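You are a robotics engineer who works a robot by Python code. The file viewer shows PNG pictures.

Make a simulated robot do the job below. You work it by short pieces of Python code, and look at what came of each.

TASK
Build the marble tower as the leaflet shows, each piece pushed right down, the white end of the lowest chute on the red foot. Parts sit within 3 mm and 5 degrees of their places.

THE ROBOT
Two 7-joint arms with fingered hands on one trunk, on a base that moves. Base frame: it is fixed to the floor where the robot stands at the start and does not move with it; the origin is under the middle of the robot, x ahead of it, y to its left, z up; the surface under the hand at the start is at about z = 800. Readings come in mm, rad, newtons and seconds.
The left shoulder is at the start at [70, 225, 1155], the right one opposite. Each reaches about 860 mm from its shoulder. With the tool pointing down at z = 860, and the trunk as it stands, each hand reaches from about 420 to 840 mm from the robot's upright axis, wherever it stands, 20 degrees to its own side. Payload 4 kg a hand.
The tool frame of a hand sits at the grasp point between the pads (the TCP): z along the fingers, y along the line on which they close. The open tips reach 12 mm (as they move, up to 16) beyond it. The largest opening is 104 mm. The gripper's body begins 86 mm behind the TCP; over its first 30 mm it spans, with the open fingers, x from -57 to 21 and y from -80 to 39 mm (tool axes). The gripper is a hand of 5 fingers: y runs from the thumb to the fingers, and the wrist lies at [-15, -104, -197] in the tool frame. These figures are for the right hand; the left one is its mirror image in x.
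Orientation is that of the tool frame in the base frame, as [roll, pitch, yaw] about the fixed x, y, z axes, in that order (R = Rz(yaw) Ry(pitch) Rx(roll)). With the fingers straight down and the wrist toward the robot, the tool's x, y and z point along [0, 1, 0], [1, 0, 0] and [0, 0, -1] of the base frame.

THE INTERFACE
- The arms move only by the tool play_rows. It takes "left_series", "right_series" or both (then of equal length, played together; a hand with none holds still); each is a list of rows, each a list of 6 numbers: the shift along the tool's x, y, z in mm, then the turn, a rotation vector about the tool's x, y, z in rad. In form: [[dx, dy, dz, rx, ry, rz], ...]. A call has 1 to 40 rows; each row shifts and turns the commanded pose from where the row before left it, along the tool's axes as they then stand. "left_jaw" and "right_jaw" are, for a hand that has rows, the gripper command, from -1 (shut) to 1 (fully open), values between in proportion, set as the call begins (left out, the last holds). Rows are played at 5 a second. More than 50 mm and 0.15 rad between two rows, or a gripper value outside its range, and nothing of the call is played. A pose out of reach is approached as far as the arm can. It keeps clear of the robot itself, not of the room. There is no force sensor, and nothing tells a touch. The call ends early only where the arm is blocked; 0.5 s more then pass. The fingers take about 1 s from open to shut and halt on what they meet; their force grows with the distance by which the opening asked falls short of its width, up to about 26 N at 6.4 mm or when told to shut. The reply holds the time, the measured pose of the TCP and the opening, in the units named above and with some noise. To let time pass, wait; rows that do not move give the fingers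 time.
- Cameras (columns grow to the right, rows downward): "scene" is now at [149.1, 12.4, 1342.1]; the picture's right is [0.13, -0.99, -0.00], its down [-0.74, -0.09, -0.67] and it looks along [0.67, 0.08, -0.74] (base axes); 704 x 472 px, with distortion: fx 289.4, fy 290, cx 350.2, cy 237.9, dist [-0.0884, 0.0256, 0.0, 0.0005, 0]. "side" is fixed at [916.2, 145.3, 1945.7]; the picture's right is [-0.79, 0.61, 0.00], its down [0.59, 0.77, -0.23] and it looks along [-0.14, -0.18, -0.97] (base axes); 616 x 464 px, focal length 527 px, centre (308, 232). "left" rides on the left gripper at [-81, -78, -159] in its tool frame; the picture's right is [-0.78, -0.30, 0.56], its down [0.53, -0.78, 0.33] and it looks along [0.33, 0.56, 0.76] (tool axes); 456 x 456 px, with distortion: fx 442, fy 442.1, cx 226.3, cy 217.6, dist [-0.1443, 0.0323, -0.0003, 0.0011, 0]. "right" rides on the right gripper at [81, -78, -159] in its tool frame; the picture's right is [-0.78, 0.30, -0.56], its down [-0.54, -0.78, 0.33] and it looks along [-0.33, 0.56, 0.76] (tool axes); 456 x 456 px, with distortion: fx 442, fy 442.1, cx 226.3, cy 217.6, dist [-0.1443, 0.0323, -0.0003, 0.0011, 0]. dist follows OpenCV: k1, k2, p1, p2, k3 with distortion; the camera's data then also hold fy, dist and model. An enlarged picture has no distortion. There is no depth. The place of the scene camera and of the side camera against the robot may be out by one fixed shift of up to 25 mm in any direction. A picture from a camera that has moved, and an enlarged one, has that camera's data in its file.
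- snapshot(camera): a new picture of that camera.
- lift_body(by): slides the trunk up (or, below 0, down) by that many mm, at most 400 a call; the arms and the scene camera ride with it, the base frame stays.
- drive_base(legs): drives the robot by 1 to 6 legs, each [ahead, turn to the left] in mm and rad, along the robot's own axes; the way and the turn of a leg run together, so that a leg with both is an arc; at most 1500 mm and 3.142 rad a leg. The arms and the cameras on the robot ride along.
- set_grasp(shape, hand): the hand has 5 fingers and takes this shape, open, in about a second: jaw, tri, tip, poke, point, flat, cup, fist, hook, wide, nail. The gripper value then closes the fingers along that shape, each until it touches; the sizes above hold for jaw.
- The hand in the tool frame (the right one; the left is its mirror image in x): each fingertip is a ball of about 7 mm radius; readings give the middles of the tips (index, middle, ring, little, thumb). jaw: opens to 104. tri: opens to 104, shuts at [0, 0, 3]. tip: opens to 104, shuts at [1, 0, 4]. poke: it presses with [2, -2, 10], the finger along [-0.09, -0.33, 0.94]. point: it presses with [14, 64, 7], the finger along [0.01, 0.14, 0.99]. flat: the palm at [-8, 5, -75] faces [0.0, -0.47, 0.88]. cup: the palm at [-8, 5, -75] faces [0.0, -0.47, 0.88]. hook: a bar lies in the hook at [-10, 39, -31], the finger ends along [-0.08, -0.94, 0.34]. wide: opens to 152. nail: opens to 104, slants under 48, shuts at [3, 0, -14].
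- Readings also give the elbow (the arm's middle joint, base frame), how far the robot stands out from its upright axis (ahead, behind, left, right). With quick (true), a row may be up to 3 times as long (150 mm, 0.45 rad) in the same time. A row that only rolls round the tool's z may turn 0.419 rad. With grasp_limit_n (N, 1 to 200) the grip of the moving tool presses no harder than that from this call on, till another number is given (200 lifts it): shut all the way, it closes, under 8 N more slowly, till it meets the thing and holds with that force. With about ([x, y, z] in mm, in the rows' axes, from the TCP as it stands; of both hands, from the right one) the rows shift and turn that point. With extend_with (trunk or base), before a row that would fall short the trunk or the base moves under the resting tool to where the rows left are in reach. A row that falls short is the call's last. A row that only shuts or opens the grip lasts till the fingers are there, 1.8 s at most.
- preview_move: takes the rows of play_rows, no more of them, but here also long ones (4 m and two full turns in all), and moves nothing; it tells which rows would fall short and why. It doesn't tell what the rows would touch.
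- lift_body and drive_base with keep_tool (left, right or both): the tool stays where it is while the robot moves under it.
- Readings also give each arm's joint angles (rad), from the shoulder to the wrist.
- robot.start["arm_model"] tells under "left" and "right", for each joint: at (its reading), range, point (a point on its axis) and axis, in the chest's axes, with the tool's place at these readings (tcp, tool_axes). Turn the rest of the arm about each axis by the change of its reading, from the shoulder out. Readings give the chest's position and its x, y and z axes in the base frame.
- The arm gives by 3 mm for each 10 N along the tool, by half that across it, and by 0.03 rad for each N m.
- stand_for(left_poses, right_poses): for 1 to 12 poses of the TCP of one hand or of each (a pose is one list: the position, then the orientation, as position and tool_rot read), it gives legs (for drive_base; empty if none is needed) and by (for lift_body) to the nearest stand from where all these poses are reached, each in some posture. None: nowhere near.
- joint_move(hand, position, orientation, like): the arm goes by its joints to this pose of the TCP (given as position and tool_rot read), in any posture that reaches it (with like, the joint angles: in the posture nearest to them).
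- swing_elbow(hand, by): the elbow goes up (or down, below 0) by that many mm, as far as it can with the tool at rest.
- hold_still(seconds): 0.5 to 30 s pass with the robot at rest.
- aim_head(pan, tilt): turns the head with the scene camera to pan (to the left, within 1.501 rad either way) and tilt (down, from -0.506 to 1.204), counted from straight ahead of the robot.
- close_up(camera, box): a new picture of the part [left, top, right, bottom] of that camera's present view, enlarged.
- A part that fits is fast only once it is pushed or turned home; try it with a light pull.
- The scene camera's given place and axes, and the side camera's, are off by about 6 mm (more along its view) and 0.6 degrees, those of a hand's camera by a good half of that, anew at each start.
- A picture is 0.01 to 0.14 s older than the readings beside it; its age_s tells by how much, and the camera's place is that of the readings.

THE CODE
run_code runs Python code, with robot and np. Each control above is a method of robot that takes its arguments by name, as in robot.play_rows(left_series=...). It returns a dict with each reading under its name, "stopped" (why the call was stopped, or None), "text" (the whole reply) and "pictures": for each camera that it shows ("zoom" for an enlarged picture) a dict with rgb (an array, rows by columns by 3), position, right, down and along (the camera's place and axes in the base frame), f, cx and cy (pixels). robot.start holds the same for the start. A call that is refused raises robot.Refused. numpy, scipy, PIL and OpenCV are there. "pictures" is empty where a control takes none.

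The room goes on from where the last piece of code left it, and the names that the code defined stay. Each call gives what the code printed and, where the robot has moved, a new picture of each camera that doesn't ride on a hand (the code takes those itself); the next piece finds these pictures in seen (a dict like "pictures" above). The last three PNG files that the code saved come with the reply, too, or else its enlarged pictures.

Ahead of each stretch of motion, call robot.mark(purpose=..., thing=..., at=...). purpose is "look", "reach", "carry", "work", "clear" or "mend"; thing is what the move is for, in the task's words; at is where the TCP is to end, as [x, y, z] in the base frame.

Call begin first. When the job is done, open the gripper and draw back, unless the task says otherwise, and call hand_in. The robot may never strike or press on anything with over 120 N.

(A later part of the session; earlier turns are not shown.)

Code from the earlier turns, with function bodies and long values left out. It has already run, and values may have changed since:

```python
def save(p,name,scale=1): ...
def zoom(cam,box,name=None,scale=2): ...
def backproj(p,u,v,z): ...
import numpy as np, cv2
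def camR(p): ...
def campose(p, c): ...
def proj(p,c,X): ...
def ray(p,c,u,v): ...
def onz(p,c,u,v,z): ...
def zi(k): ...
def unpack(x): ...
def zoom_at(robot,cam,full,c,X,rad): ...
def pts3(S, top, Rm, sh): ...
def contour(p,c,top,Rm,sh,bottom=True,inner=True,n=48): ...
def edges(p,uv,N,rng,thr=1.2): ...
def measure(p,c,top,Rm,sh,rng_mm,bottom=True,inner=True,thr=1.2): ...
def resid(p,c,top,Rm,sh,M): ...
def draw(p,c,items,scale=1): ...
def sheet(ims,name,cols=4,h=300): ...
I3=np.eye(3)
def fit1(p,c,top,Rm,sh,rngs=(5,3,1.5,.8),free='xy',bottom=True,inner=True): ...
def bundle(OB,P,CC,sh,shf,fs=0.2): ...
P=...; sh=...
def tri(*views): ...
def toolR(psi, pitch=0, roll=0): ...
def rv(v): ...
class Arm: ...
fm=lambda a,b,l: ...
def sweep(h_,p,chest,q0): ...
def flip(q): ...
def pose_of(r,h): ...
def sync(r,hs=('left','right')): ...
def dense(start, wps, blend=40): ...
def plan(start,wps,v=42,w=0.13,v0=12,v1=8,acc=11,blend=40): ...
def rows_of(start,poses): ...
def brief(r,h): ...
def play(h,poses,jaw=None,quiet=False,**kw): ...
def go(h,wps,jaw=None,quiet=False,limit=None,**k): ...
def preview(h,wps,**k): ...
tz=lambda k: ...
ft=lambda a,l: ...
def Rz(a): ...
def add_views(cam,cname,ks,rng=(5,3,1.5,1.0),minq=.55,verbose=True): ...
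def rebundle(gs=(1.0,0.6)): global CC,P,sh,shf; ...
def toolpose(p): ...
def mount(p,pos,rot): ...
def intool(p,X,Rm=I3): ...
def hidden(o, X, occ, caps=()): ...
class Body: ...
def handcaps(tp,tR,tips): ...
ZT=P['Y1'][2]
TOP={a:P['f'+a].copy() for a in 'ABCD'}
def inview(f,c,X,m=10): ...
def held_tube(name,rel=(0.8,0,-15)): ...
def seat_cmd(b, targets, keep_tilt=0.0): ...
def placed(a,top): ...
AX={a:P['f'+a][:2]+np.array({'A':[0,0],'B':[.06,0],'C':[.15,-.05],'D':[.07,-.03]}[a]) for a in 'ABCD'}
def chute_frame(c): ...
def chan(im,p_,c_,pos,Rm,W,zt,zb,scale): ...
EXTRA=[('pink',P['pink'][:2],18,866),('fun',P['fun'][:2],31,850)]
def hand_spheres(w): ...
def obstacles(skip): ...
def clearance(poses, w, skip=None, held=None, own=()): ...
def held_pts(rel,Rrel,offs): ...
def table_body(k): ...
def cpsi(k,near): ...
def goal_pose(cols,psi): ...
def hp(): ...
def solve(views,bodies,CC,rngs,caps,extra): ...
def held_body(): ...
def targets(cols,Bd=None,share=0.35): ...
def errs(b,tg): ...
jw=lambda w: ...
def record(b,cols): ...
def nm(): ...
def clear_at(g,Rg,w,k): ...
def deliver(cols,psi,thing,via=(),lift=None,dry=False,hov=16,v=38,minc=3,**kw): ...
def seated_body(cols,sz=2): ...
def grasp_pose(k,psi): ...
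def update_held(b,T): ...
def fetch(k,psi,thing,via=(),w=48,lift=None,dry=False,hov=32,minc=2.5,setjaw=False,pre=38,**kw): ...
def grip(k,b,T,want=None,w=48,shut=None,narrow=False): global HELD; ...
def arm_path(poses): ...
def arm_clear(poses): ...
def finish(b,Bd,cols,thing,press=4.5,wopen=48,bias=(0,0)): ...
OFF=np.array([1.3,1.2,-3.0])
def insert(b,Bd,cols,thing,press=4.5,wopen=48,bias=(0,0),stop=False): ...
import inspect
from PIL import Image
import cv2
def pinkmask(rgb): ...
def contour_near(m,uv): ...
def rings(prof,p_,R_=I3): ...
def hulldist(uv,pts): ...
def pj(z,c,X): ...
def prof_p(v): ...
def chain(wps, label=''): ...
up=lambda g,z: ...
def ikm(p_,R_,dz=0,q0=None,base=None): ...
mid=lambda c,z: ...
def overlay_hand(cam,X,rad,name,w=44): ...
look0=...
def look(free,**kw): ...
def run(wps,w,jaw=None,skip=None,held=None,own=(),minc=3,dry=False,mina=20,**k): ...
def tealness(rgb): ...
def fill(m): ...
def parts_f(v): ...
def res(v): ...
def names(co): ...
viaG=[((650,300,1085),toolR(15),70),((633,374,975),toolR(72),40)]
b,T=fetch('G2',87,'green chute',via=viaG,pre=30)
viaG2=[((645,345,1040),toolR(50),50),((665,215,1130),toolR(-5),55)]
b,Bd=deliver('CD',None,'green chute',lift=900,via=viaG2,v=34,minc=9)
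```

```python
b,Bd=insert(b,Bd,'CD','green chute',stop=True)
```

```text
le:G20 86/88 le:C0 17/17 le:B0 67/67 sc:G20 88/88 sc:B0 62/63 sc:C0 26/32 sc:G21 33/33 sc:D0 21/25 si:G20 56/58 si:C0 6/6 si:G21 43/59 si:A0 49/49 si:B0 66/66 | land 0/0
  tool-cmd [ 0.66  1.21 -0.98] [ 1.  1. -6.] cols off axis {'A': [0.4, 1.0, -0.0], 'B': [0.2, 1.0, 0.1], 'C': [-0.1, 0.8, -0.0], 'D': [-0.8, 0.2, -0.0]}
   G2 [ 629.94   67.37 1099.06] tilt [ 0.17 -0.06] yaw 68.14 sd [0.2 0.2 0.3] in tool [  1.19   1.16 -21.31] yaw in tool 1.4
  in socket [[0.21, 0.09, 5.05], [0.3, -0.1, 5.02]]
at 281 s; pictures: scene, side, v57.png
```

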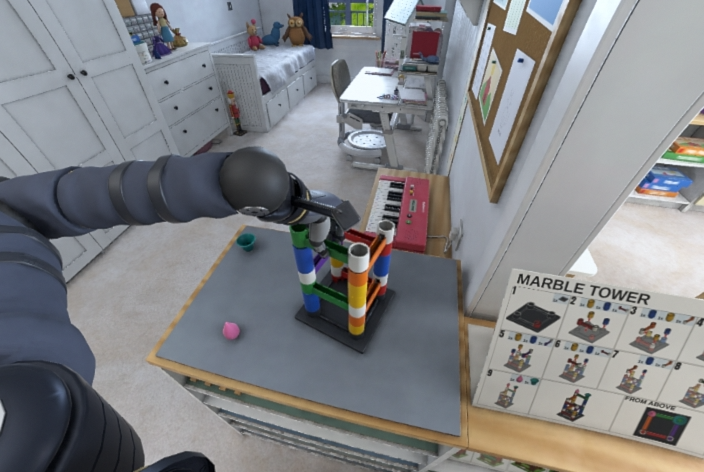

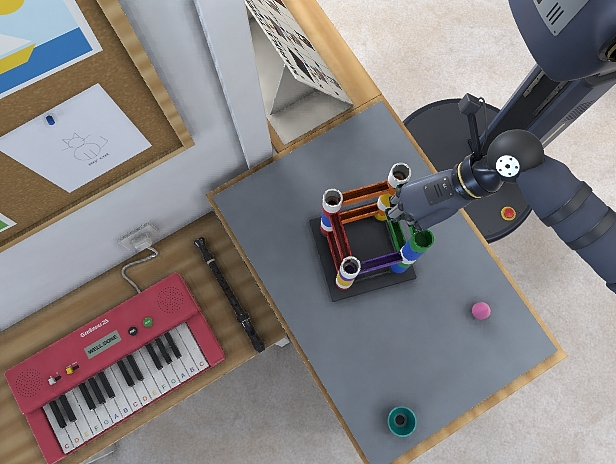

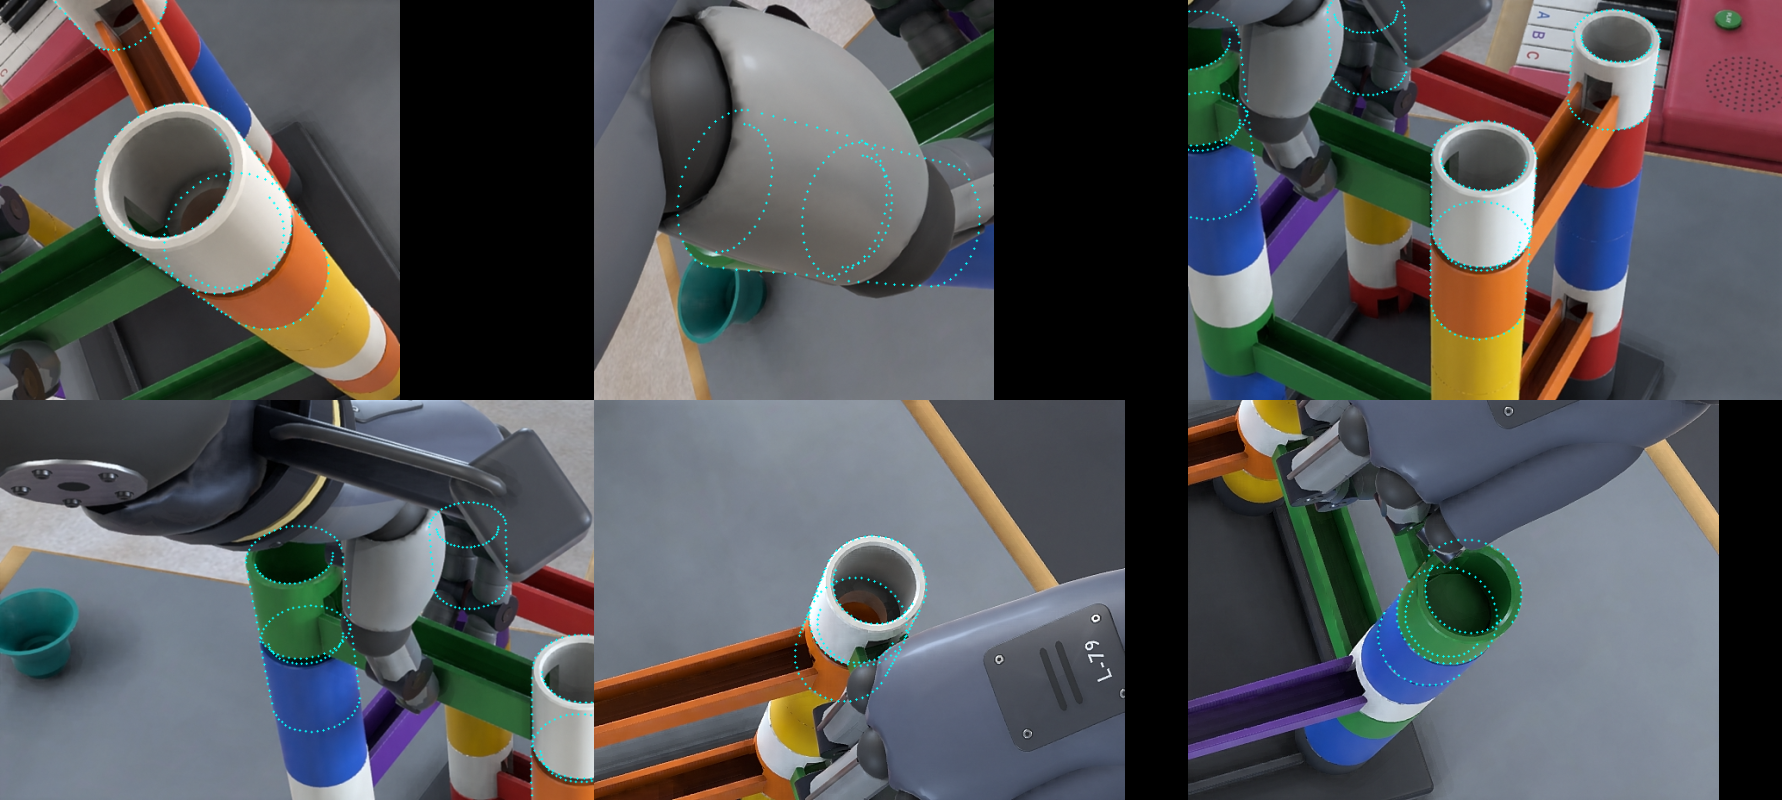

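```python
b,Bd,T=finish(b,Bd,'CD','green chute',wopen=48)
z=robot.close_up(camera='scene',box=[470,355,704,472])['pictures']['zoom']; Image.fromarray(cv2.resize(z['rgb'],None,fx=2,fy=2,interpolation=cv2.INTER_CUBIC)).save('lf9.png')
```

```text
t 281.7 left [ 627.4   63.5 1074.2] off [-0.22 -1.63  5.02] mrad [-0.6 -5.1 -6.8] w 15.7 q [ 1.4   1.29 -1.34  2.39  0.98 -1.34  1.14] elb [ 474.  421. 1240.] 
le:G20 88/88 le:C0 15/15 le:B0 67/67 sc:G20 88/88 sc:B0 58/61 sc:C0 15/17 sc:G21 17/17 sc:A0 3/6 sc:D0 10/10 si:G20 55/56 si:G21 63/71 si:A0 49/49 si:B0 66/66 | land 0/0
  tool-cmd [ 1.85  0.54 -1.76] [ 2.  1. -9.] cols off axis {'A': [0.5, 1.0, -0.0], 'B': [0.3, 1.0, 0.1], 'C': [-0.3, 0.9, -0.0], 'D': [-0.8, 0.1, 0.0]}
   G2 [ 630.04   66.82 1094.29] tilt [-0.1   0.03] yaw 68.08 sd [0.2 0.2 0.3] in tool [  1.09   0.75 -26.87] yaw in tool 1.3
  RESULT off axis [[0.37, -0.2, 0.25], [0.35, -0.67, 0.27]]
at 283 s; pictures: scene, side, v58.png, lf9.png
```

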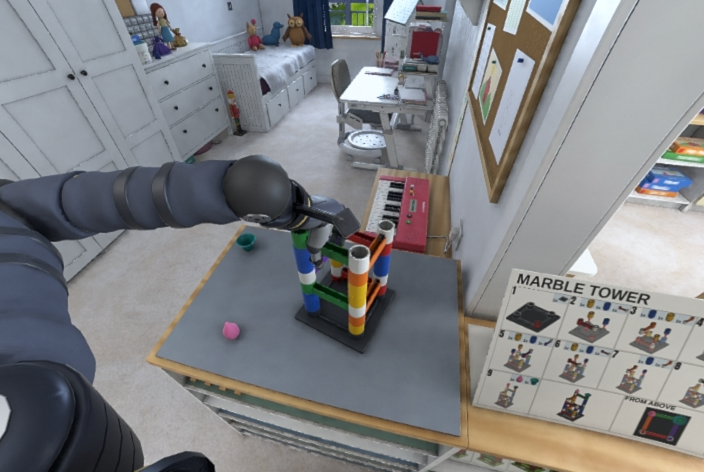

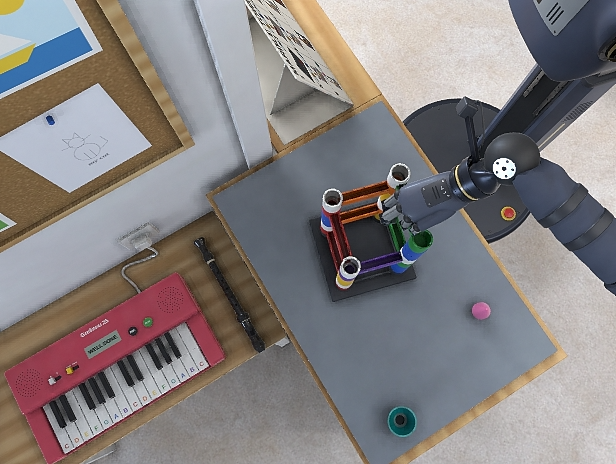

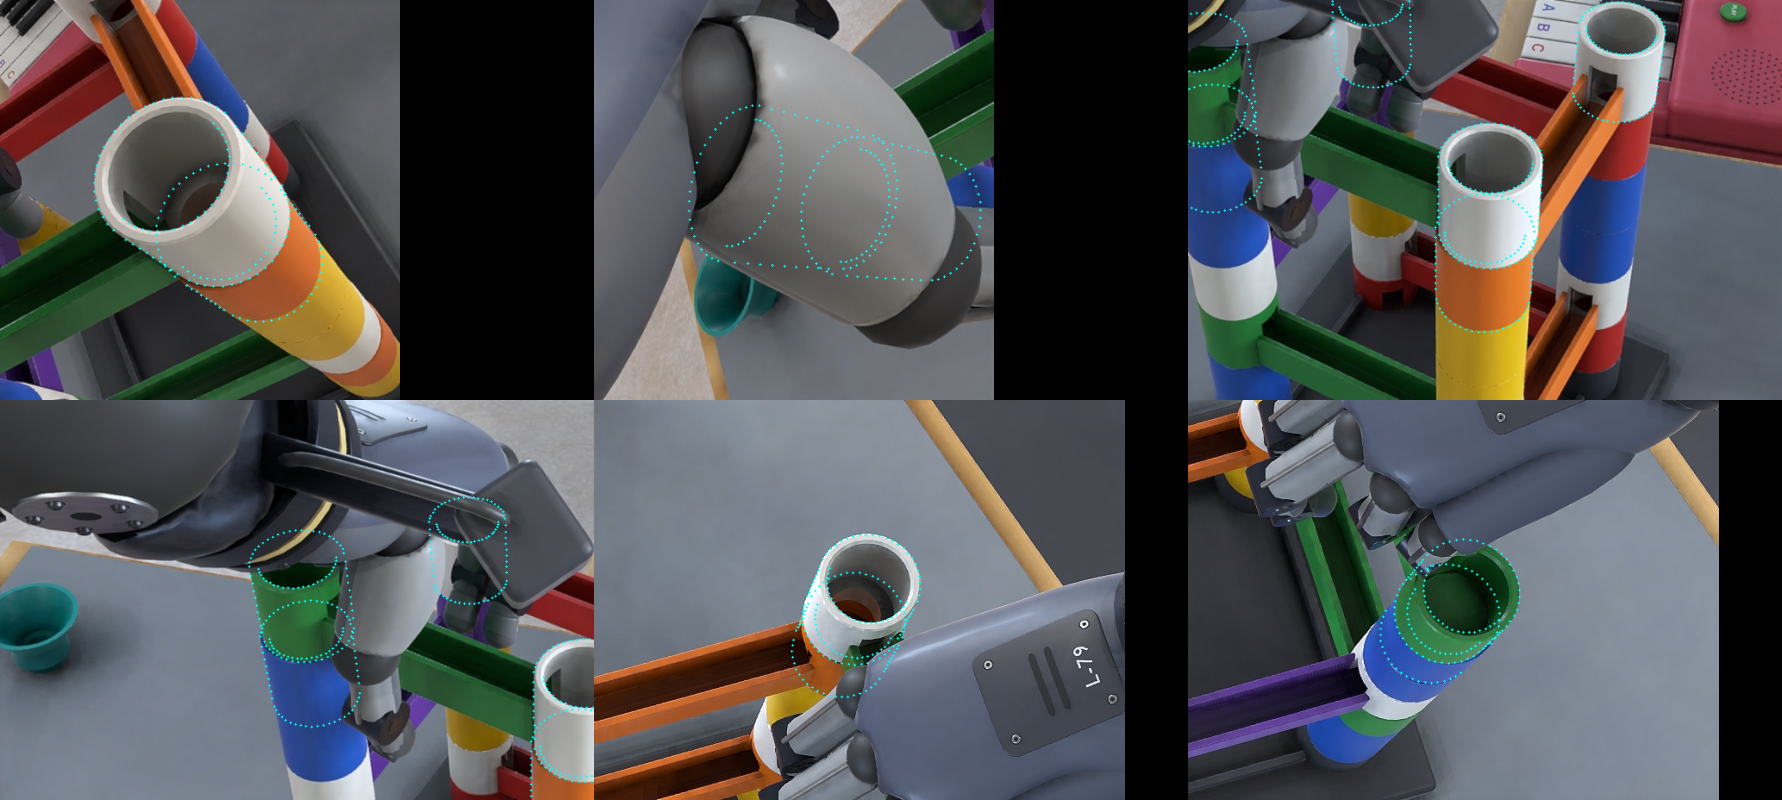

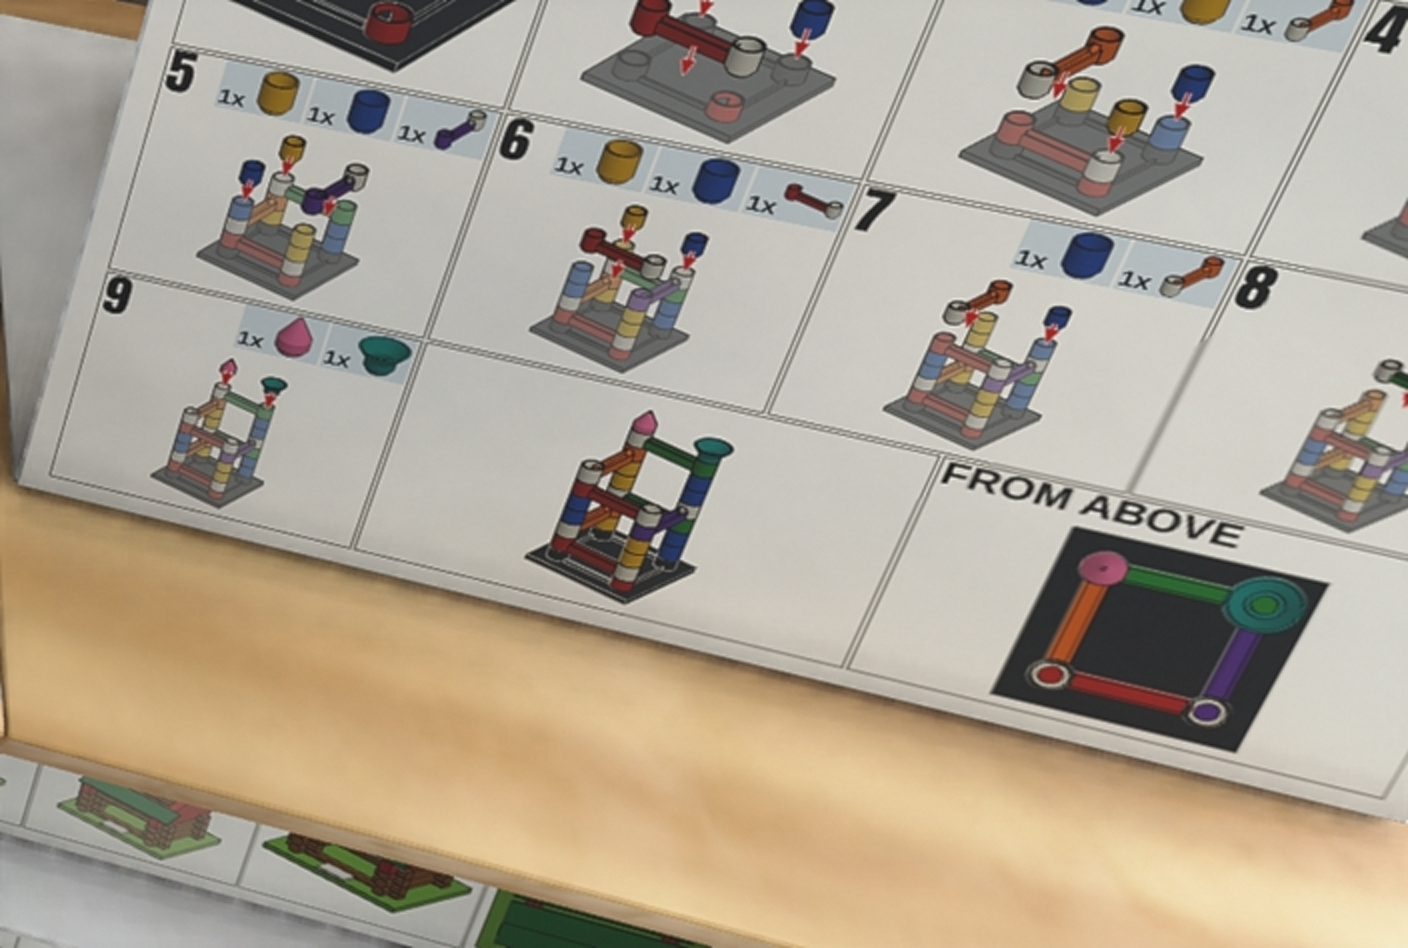

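```python
class HF(float): pass
class Shape(list):
    def __init__(s,prof,verts,creases,faces):
        s.prof=np.array(prof,float); s.verts=verts; s.creases=creases; s.faces=faces
        g=np.zeros((300,160),np.uint8); poly=np.r_[s.prof,[[-5,s.prof[-1,1]],[-5,s.prof[0,1]]]]
        cv2.fillPoly(g,[np.round(np.c_[poly[:,0]*4,(poly[:,1]+50)*4]).astype(np.int32)],1)
        s.gin=cv2.erode(g,np.ones((3,3),np.uint8),borderValue=1); s.gout=cv2.dilate(g,np.ones((3,3),np.uint8))
        h=HF(36); h.shape_=s; list.__init__(s,[17.5,14,h,0.0])
    def inside(s,L,g):
        i=np.round((L[...,2]+50)*4).astype(int); j=np.round(np.hypot(L[...,0],L[...,1])*4).astype(int); ok=(i>=0)&(i<300)&(j<160)
        return ok&(g[np.clip(i,0,299),np.clip(j,0,159)]>0)
if 'pts3_0' not in globals(): pts3_0,contour_0,hidden_0=pts3,contour,hidden
def pts3(S,top,Rm,sh):
    if not isinstance(sh,Shape): return pts3_0(S,top,Rm,sh)
    return top+np.c_[S[:,0]*np.cos(S[:,1]),S[:,0]*np.sin(S[:,1]),S[:,2]]@Rm.T
def contour(p,c,top,Rm,sh,bottom=True,inner=True,n=48):
    if not isinstance(sh,Shape): return contour_0(p,c,top,Rm,sh,bottom,inner,n)
    Rc,o=campose(p,c); q=Rm.T@(o-top); a0=np.arctan2(q[1],q[0]); dd=np.hypot(q[0],q[1]); pr=sh.prof
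    d_=np.diff(pr,axis=0); nn=np.c_[d_[:,1],-d_[:,0]]/np.linalg.norm(d_,axis=1)[:,None]; S=[];D=[]
    front=lambda f,r,z,a: nn[f,0]*(dd*np.cos(a-a0)-r)+nn[f,1]*(q[2]-z)>0
    for v in sh.verts:
        r,z=pr[v]; m_=60 if r>20 else 48 if r>5 else 12
        for a in np.arange(m_)*2*np.pi/m_:
            f0,f1=front(v-1,r,z,a),front(v,r,z,a)
            if f0!=f1 or (v in sh.creases and f0): S.append((r,a,z)); D.append((0,1e-3,0))
    for f in sh.faces:
        r,z=pr[f]; cs=(nn[f,0]*r-nn[f,1]*(q[2]-z))/(nn[f,0]*dd)
        if abs(cs)<0.97:
            L=np.linalg.norm(d_[f])
            for sg in(-1,1):
                for t in np.linspace(.1,.9,int(L/2.5)): S.append((r+t*d_[f,0],a0+sg*np.arccos(cs),z+t*d_[f,1])); D.append((d_[f,0]*1e-3,0,d_[f,1]*1e-3))
    S=np.array(S);D=np.array(D); Lb=pts3(S,np.zeros(3),I3,sh); dv=q-Lb; dv/=np.linalg.norm(dv,axis=1)[:,None]
    k=~sh.inside(Lb[:,None]+dv[:,None]*np.arange(1,70,.7)[None,:,None],sh.gin).any(1); S=S[k];D=D[k]
    uv,d=proj(p,c,pts3(S,top,Rm,sh)); Tn=proj(p,c,pts3(S+D,top,Rm,sh))[0]-uv; Tn/=np.linalg.norm(Tn,axis=1)[:,None]+1e-12
    return S,uv,np.c_[Tn[:,1],-Tn[:,0]],p['f']/d
def hidden(o,X,occ,caps=()):
    bad=hidden_0(o,X,[e for e in occ if not isinstance(e[2],HF)],caps)
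    for top,Rm,H in occ:
        if isinstance(H,HF):
            d=o-X; d/=np.linalg.norm(d,axis=1)[:,None]; Q=X[:,None]+d[:,None]*np.arange(1.5,200,1.)[None,:,None]; L=(Q-top)@Rm
            bad|=(H.shape_.inside(L,H.shape_.gout)&(L[...,2]>-35.2)).any(1)
    return bad
def mk_pink(v): return Shape([(0,-45),(12.2,-45),(13,v[1]),(v[0],v[1]),(v[0],v[2]),(v[4],v[3]),(0,v[3])],[3,4,5],[],[3,4])
def mk_fun(v): return Shape([(0,-45),(12.2,-45),(13,-36),(17.5,-36),(17.5,v[0]),(v[2],v[1]),(v[3],v[1]),(14.5,v[0]),(14.5,-34),(0,-34)],[3,5,6],[5,6],[3,4])
VP=np.array([17.5,-35.7,-22,10,2.]); VF=np.array([-24,-5.5,29,26.2])
SHAPE={'pink':mk_pink(VP),'fun':mk_fun(VF)}; TOPSH={}
P['pink'][2]=ZT; P['fun'][2]=ZT
s_=inspect.getsource(look0).replace('def look(','def look0(').replace('shape=shf if LEV[a]==0 else sh','shape=TOPSH.get(a,sh)'); exec(s_,globals())
def table_body(k): return Body(k,P[k],sp=(1,1,.15),sr=(1e-3,1e-3,1e-4),shape=SHAPE.get(k,sh))
if 'held_body0' not in globals(): held_body0,seated_body0=held_body,seated_body
def held_body(): b=held_body0(); b.sh=SHAPE.get(HELD['k'],sh); return b
def seated_body(cols,sz=2): b=seated_body0(cols,sz); b.sh=SHAPE.get(HELD['k'],sh); return b
WANT={'pink':np.array([0,-.2,-26.]),'fun':np.array([0,-.2,-4.5])}
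def grasp_pose(k,psi):
    R_=toolR(psi); return P[k]-R_@WANT[k]-OFF,R_
bp,bf=table_body('pink'),table_body('fun'); Bd,T,cc=look([bp,bf],name=nm())
```

```text
le:fun0 99/101 le:B0 67/67 le:C0 68/68 sc:pink0 72/77 sc:fun0 139/158 sc:A0 3/6 sc:D0 7/7 sc:B0 62/66 sc:C0 65/66 si:pink0 58/58 si:fun0 120/120 si:A0 49/49 si:B0 66/66 si:C0 43/45 si:D0 30/32 | land 0/0
  tool-cmd [ 1.48  0.33 -1.8 ] [ 2.  1. -7.] cols off axis {'A': [0.5, 1.0, 0.0], 'B': [0.3, 1.0, 0.0], 'C': [0.2, -0.4, 0.1], 'D': [0.5, -0.4, -0.0]}
   pink [571.2  305.54 849.06] tilt [-0.  0.] yaw 0.00 sd [0.2 0.2 0.1] in tool [ 206.17 -143.08  213.72] 
   fun [849.56 370.3  849.  ] tilt [ 0. -0.] yaw 0.00 sd [0.2 0.2 0.1] in tool [364.16  95.03 218.11]
at 283 s; pictures: v59.png
```

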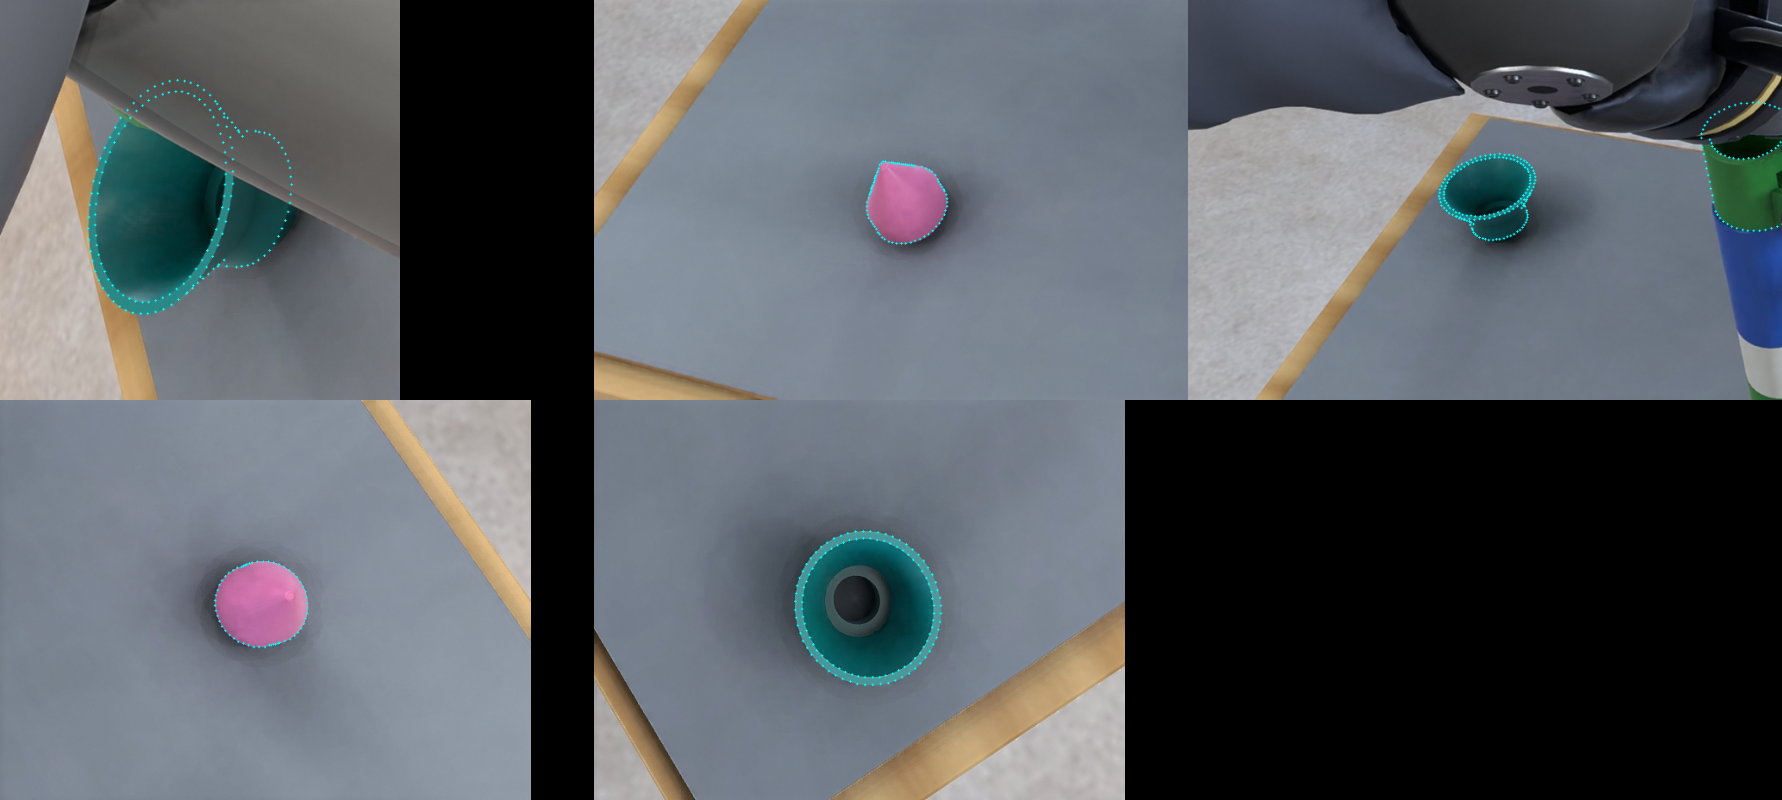

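```python
P['pink'][:2]=bp.pose()[0][:2]; P['fun'][:2]=bf.pose()[0][:2]; TOP['C'][:2]=AX['C']+[0.2,-0.4]; TOP['D'][:2]=AX['D']+[0.5,-0.4]
viaK=[((598,235,1125),toolR(-45),70)]
b,T=fetch('pink',-50,'pink cap',via=viaK,pre=50,hov=34)
```

```text
at grasp [(127.7, 'D', 1), (135.2, 'ch4', 2), (135.6, 'ch3', 2)]
15 rows, clearance [(12.7, 'ch7', 1), (20.5, 'D', 1), (33.6, 'C', 1), (42.0, 'ch6', 1)] arm ((164, 'D', 0), array([ 1.43,  1.86, -2.16,  1.95,  1.96, -0.34, -0.91]), array([ 299.,  496., 1256.]))
t 286.9 left [569.8 304.1 858.6] off [-0.23 -0.09 -1.43] mrad [-4.  -0.8 -0.1] w 48.2 q [ 1.48  1.88 -2.19  1.96  1.93 -0.37 -0.9 ] elb [ 291.  496. 1248.] 
le:pink0 75/75 sc:pink0 70/77 sc:A0 62/64 sc:D0 65/66 sc:B0 61/66 sc:C0 66/66 si:pink0 8/13 si:A0 49/49 si:B0 49/49 si:C0 66/66 si:D0 64/66 | land 0/0
  tool-cmd [-0.86  3.08 -4.21] [-2.  6.  3.] cols off axis {'A': [0.4, 1.0, -0.0], 'B': [0.3, 1.0, 0.0], 'C': [0.1, -0.4, 0.1], 'D': [0.4, -0.4, -0.1]}
   pink [571.22 305.37 849.04] tilt [-0.01 -0.  ] yaw -0.00 sd [0.2 0.3 0.1] in tool [0.38 2.79 6.77]
at 287 s; pictures: scene, side, v60.png
```

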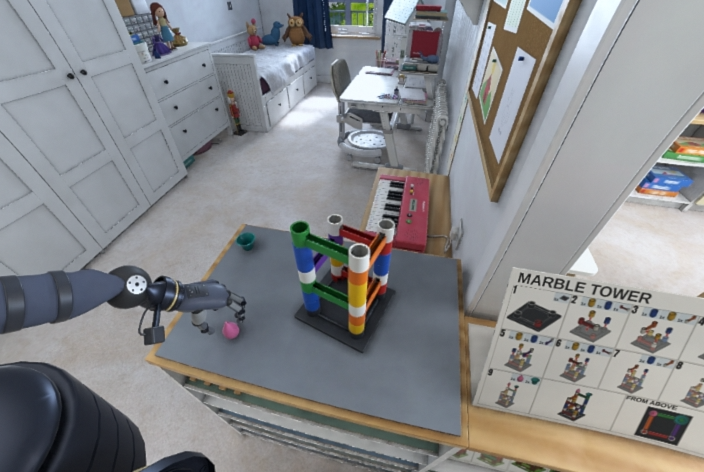

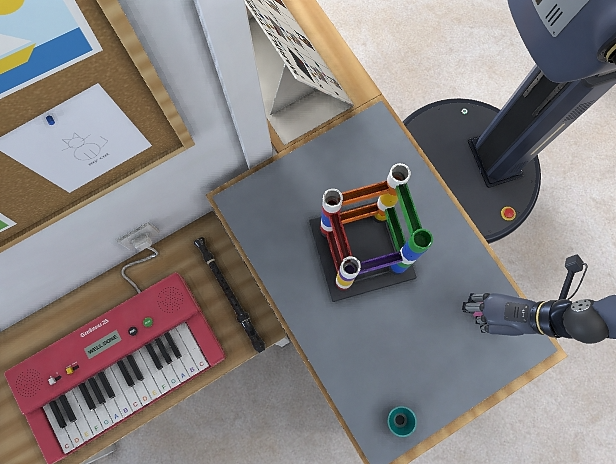

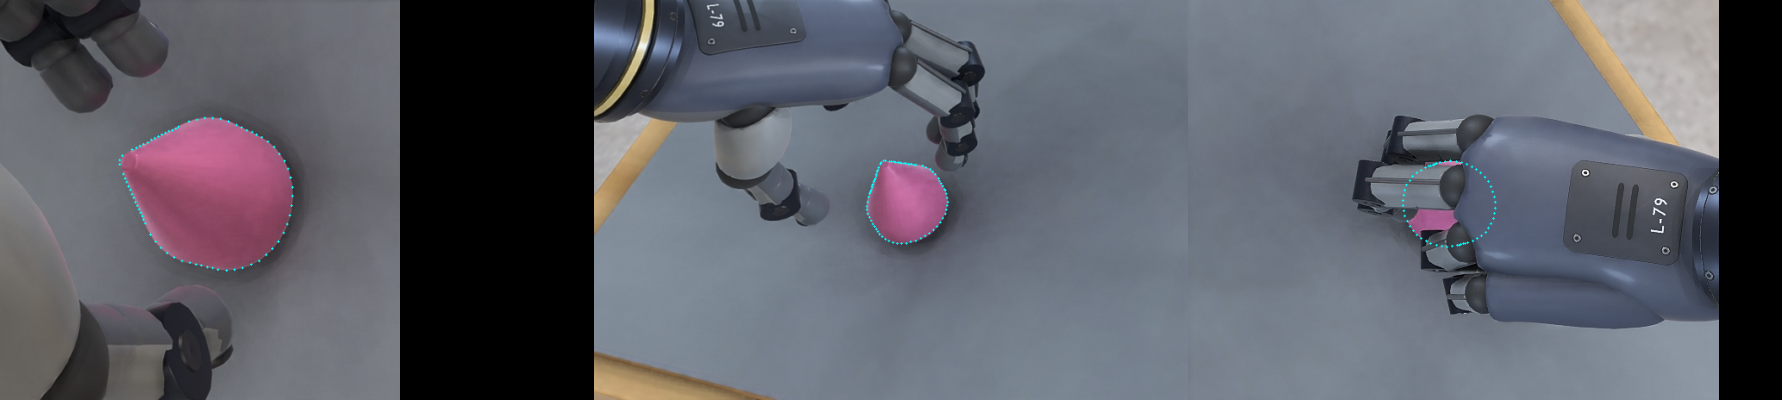

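```python
r=grip('pink',b,T,want=(0,-.2,-26.3))
EXTRA[:]=[e for e in EXTRA if e[0]!='pink']
hb=held_body(); Bd,T2,cc=look([hb],name=nm())
viaK2=[((590,250,1120),toolR(-50),60),((612,90,1150),toolR(-52),40)]
deliver('C',-53,'pink cap',lift=900,via=viaK2,v=36,dry=True)
```

```text
grip clearance [(126.3, 'D', 3), (133.7, 'ch4', 1), (134.1, 'ch3', 3)]
t 288.9 left [572.5 303.8 826.8] off [ 1.37  0.72 -0.15] mrad [-1.2 -1.  -0.1] w 25.7 q [ 1.54  1.79 -2.35  1.88  2.09 -0.27 -1.06] elb [ 321.  495. 1245.] 
  tips [[-9.0, 21.2, 4.0], [10.2, 18.9, 3.4], [-0.3, -20.9, 3.6]]
le:pink0 66/67 sc:pink0 58/66 sc:A0 61/64 sc:D0 64/64 sc:B0 64/65 sc:C0 66/66 si:A0 49/49 si:B0 49/49 si:C0 66/66 si:D0 64/66 | land 0/0
  tool-cmd [ 0.06  2.18 -0.1 ] [0. 1. 1.] cols off axis {'A': [0.5, 1.0, -0.0], 'B': [0.3, 0.9, 0.0], 'C': [0.2, -0.3, 0.1], 'D': [0.4, -0.4, -0.1]}
   pink [569.23 302.73 852.41] tilt [-2.71 -1.96] yaw -0.05 sd [0.9 0.9 1.5] in tool [ -3.14   0.66 -25.56] 
18 rows, clearance [(10.0, 'held:C', 18), (18.1, 'C', 18), (25.5, 'held:ch7', 18), (34.6, 'held:D', 13)] arm ((183, 'D', 17), array([ 1.46,  1.18, -1.2 ,  2.28,  1.39, -1.24,  0.54]), array([ 500.,  399., 1247.]))
   on the way [(34.6, 'held:D', 13), (36.6, 'D', 12), (37.2, 'held:C', 15), (44.3, 'C', 15)]
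at 289 s; pictures: scene, side, v61.png
```

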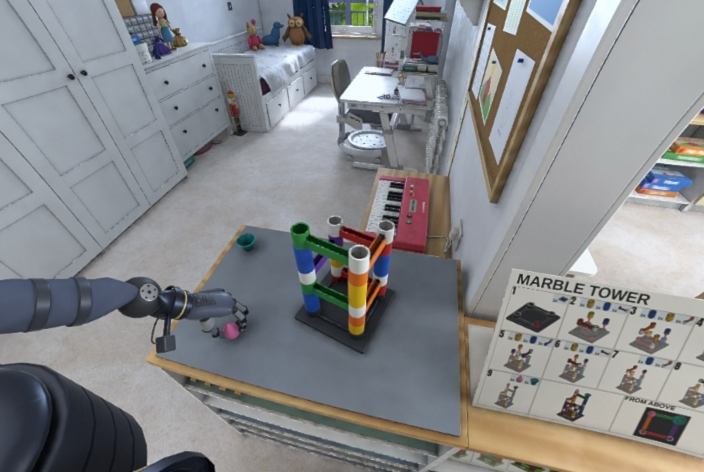

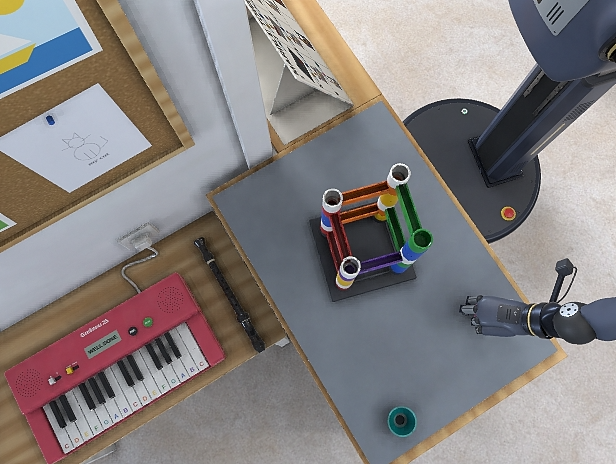

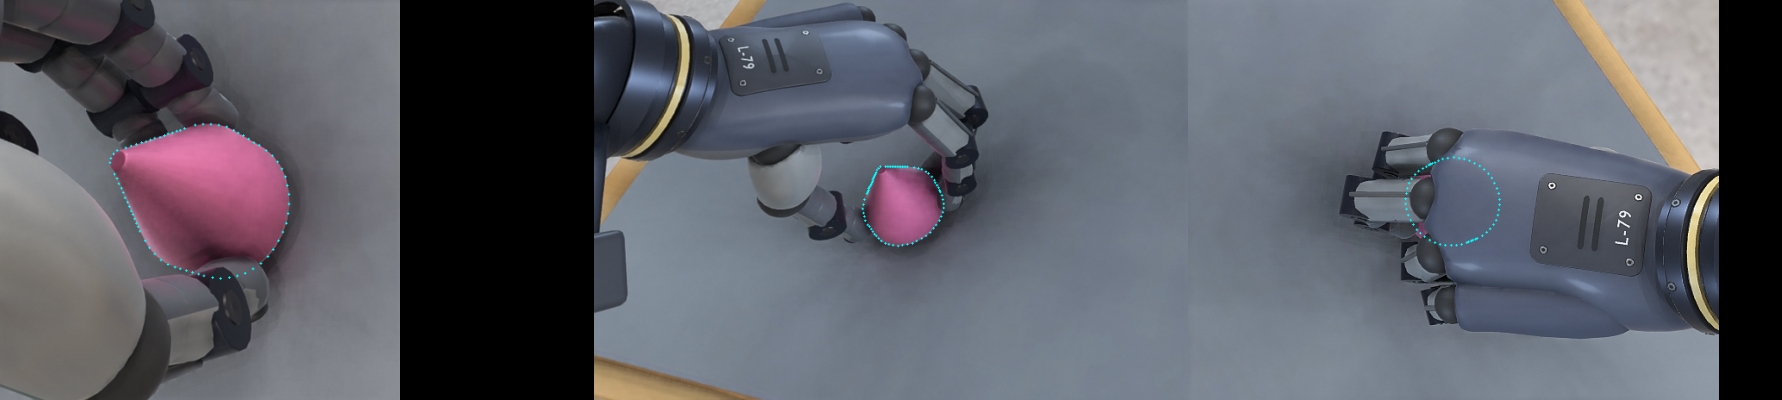

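```python
HELD['rel']=np.array([-2,1,-25.8])
b,Bd=deliver('C',-53,'pink cap',lift=900,via=viaK2,v=36,minc=9)
```

```text
18 rows, clearance [(10.0, 'held:C', 18), (18.5, 'C', 18), (25.5, 'held:ch7', 18), (34.4, 'held:D', 13)] arm ((184, 'D', 17), array([ 1.46,  1.19, -1.2 ,  2.28,  1.39, -1.24,  0.54]), array([ 498.,  401., 1248.]))
   on the way [(34.4, 'held:D', 13), (36.7, 'D', 12), (36.9, 'held:C', 15), (44.6, 'C', 15)]
t 293.0 left [ 606.4   12.8 1123. ] off [-0.59  0.76 -0.23] mrad [ 0.9 -5.6 -1.8] w 27.3 q [ 1.41  1.18 -1.15  2.28  1.38 -1.26  0.53] elb [ 502.  401. 1245.] 
le:pink0 63/63 le:C0 30/30 sc:pink0 53/62 sc:A0 19/19 sc:B0 29/30 sc:C0 39/44 sc:D0 65/66 si:A0 49/49 si:B0 49/49 si:D0 64/66 | land 0/0
  tool-cmd [ 0.3  -0.43 -1.27] [ 7. -8. -1.] cols off axis {'A': [0.5, 1.0, 0.0], 'B': [0.3, 0.9, 0.0], 'C': [0.1, -0.4, 0.0], 'D': [0.4, -0.4, -0.1]}
   pink [ 605.24    9.75 1147.45] tilt [-1.91 -1.03] yaw -0.02 sd [0.7 0.3 0.6] in tool [ -2.5    0.22 -25.51] 
[[-0.89 -0.68 17.44]]
at 293 s; pictures: scene, side, v62.png
```

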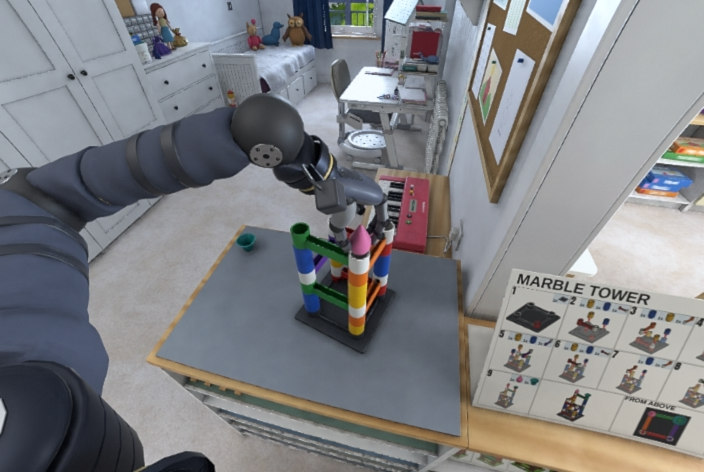

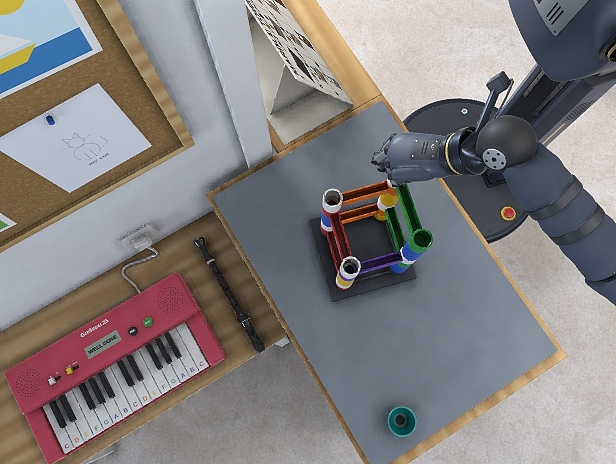

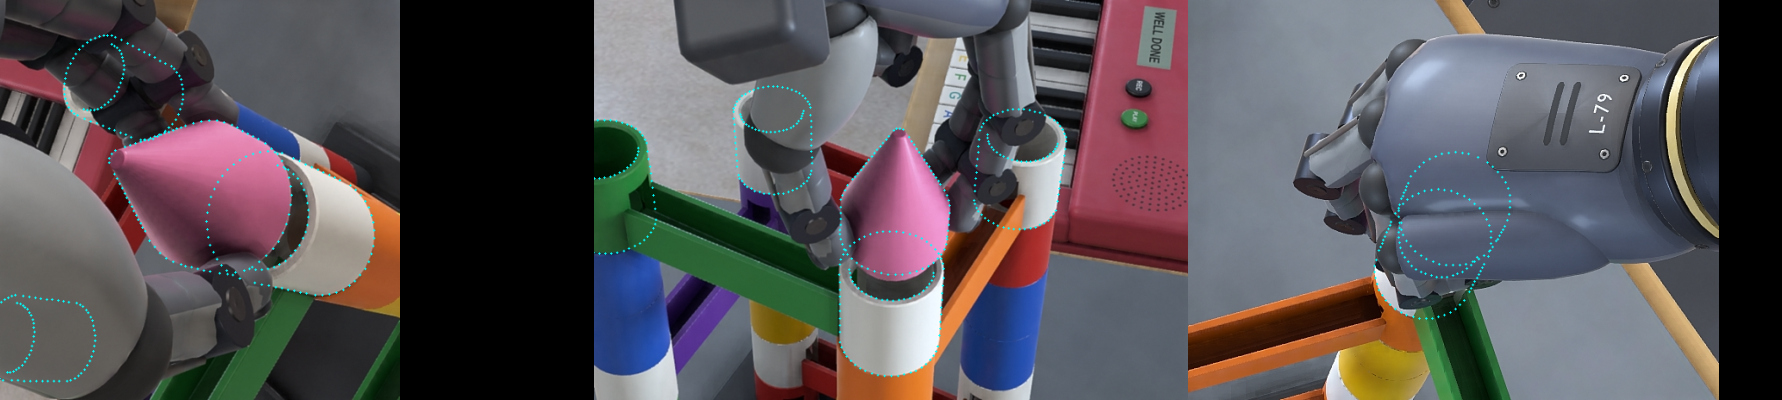

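```python
b,Bd=insert(b,Bd,'C','pink cap',stop=True)
```

```text
le:pink0 63/63 le:B0 4/6 le:C0 9/13 le:A0 20/20 sc:pink0 33/54 sc:A0 19/22 sc:B0 30/30 sc:C0 9/25 sc:D0 64/65 si:A0 49/49 si:B0 49/49 si:D0 65/66 | land 0/0
  tool-cmd [ 2.1   0.7  -4.39] [ 6. -6. -5.] cols off axis {'A': [0.5, 1.0, -0.0], 'B': [0.4, 1.0, 0.1], 'C': [-0.8, -1.1, -0.0], 'D': [0.4, -0.4, -0.1]}
   pink [ 609.     11.22 1130.93] tilt [0.17 0.08] yaw -0.00 sd [0.6 0.3 0.6] in tool [ -2.22   0.53 -25.11] 
  in socket [[1.88, 0.31, 0.92]]
at 294 s; pictures: scene, side, v63.png
```

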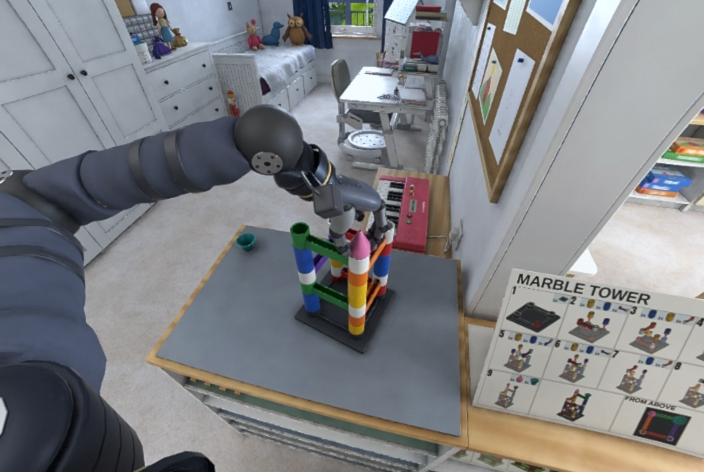

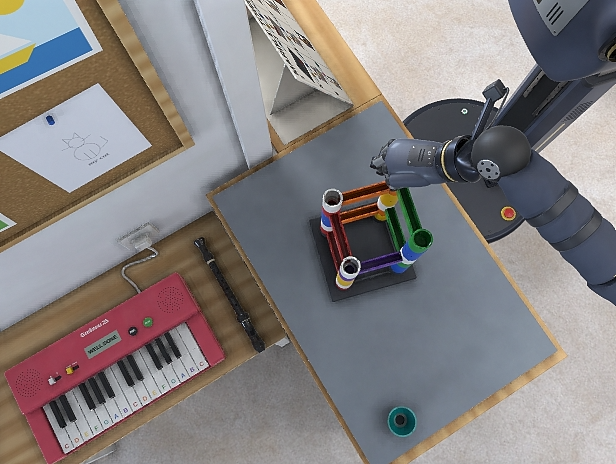

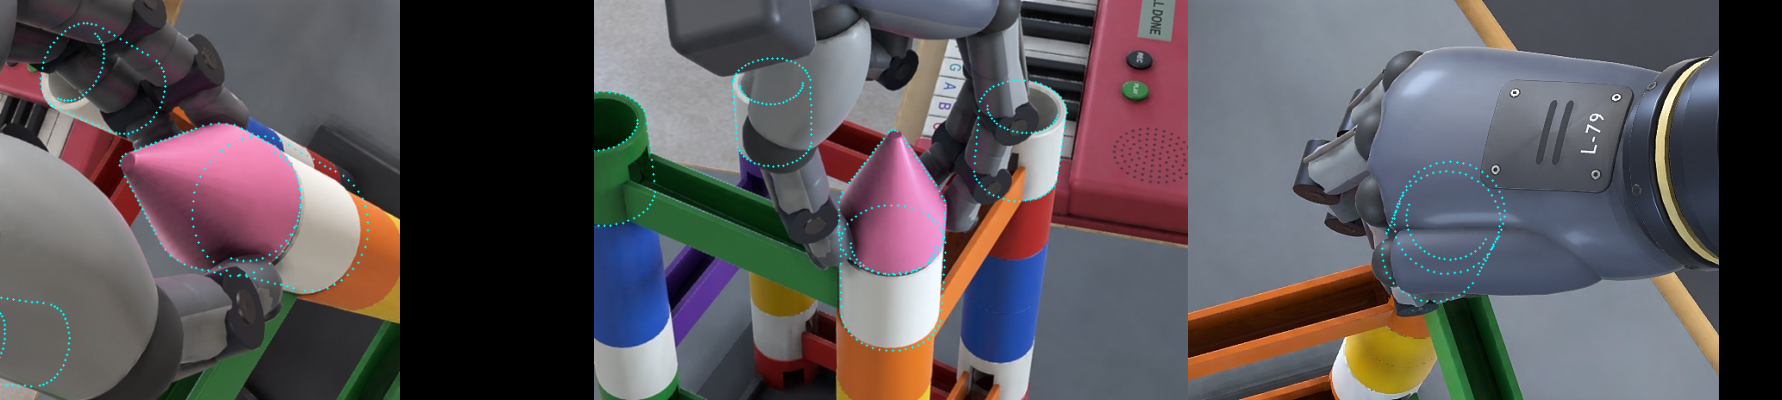

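```python
HELD['rel']=np.array([-2.3,0.4,-25.4])
for cols_ in('CD','C'):
    b=held_body(); b.p0=b.p0+[0,0,1.5]; Bd,T,cc=look([b],name=nm(),cols=cols_,rngs=(4,2.5,1.5,1,.6)); print(errs(b,targets('C',Bd)))
```

```text
le:pink0 67/67 le:C0 7/8 sc:pink0 61/65 sc:C0 22/23 sc:D0 64/64 si:D0 65/66 | land 0/0
  tool-cmd [-0.45  0.03 -1.28] [ 2. -9.  0.] cols off axis {'C': [-0.4, -0.5, -0.0], 'D': [0.5, -0.4, 0.0]}
   pink [ 606.34   10.66 1134.08] tilt [0.02 0.29] yaw -0.00 sd [0.8 0.3 0.7] in tool [ -2.24   0.47 -25.15] 
[[-0.84 -0.59  4.08]]
le:pink0 66/66 le:C0 8/8 sc:pink0 61/66 sc:C0 23/26 | land 0/0
  tool-cmd [-0.03  0.13 -0.07] [  2. -10.   1.] cols off axis {'C': [-0.1, -0.4, -0.0]}
   pink [ 606.74   10.76 1135.28] tilt [-0.07  0.31] yaw 0.00 sd [0.9 0.7 0.8] in tool [ -2.24   0.48 -25.15] 
[[-0.49 -0.54  5.28]]
at 294 s; pictures: v64.png, v65.png
```

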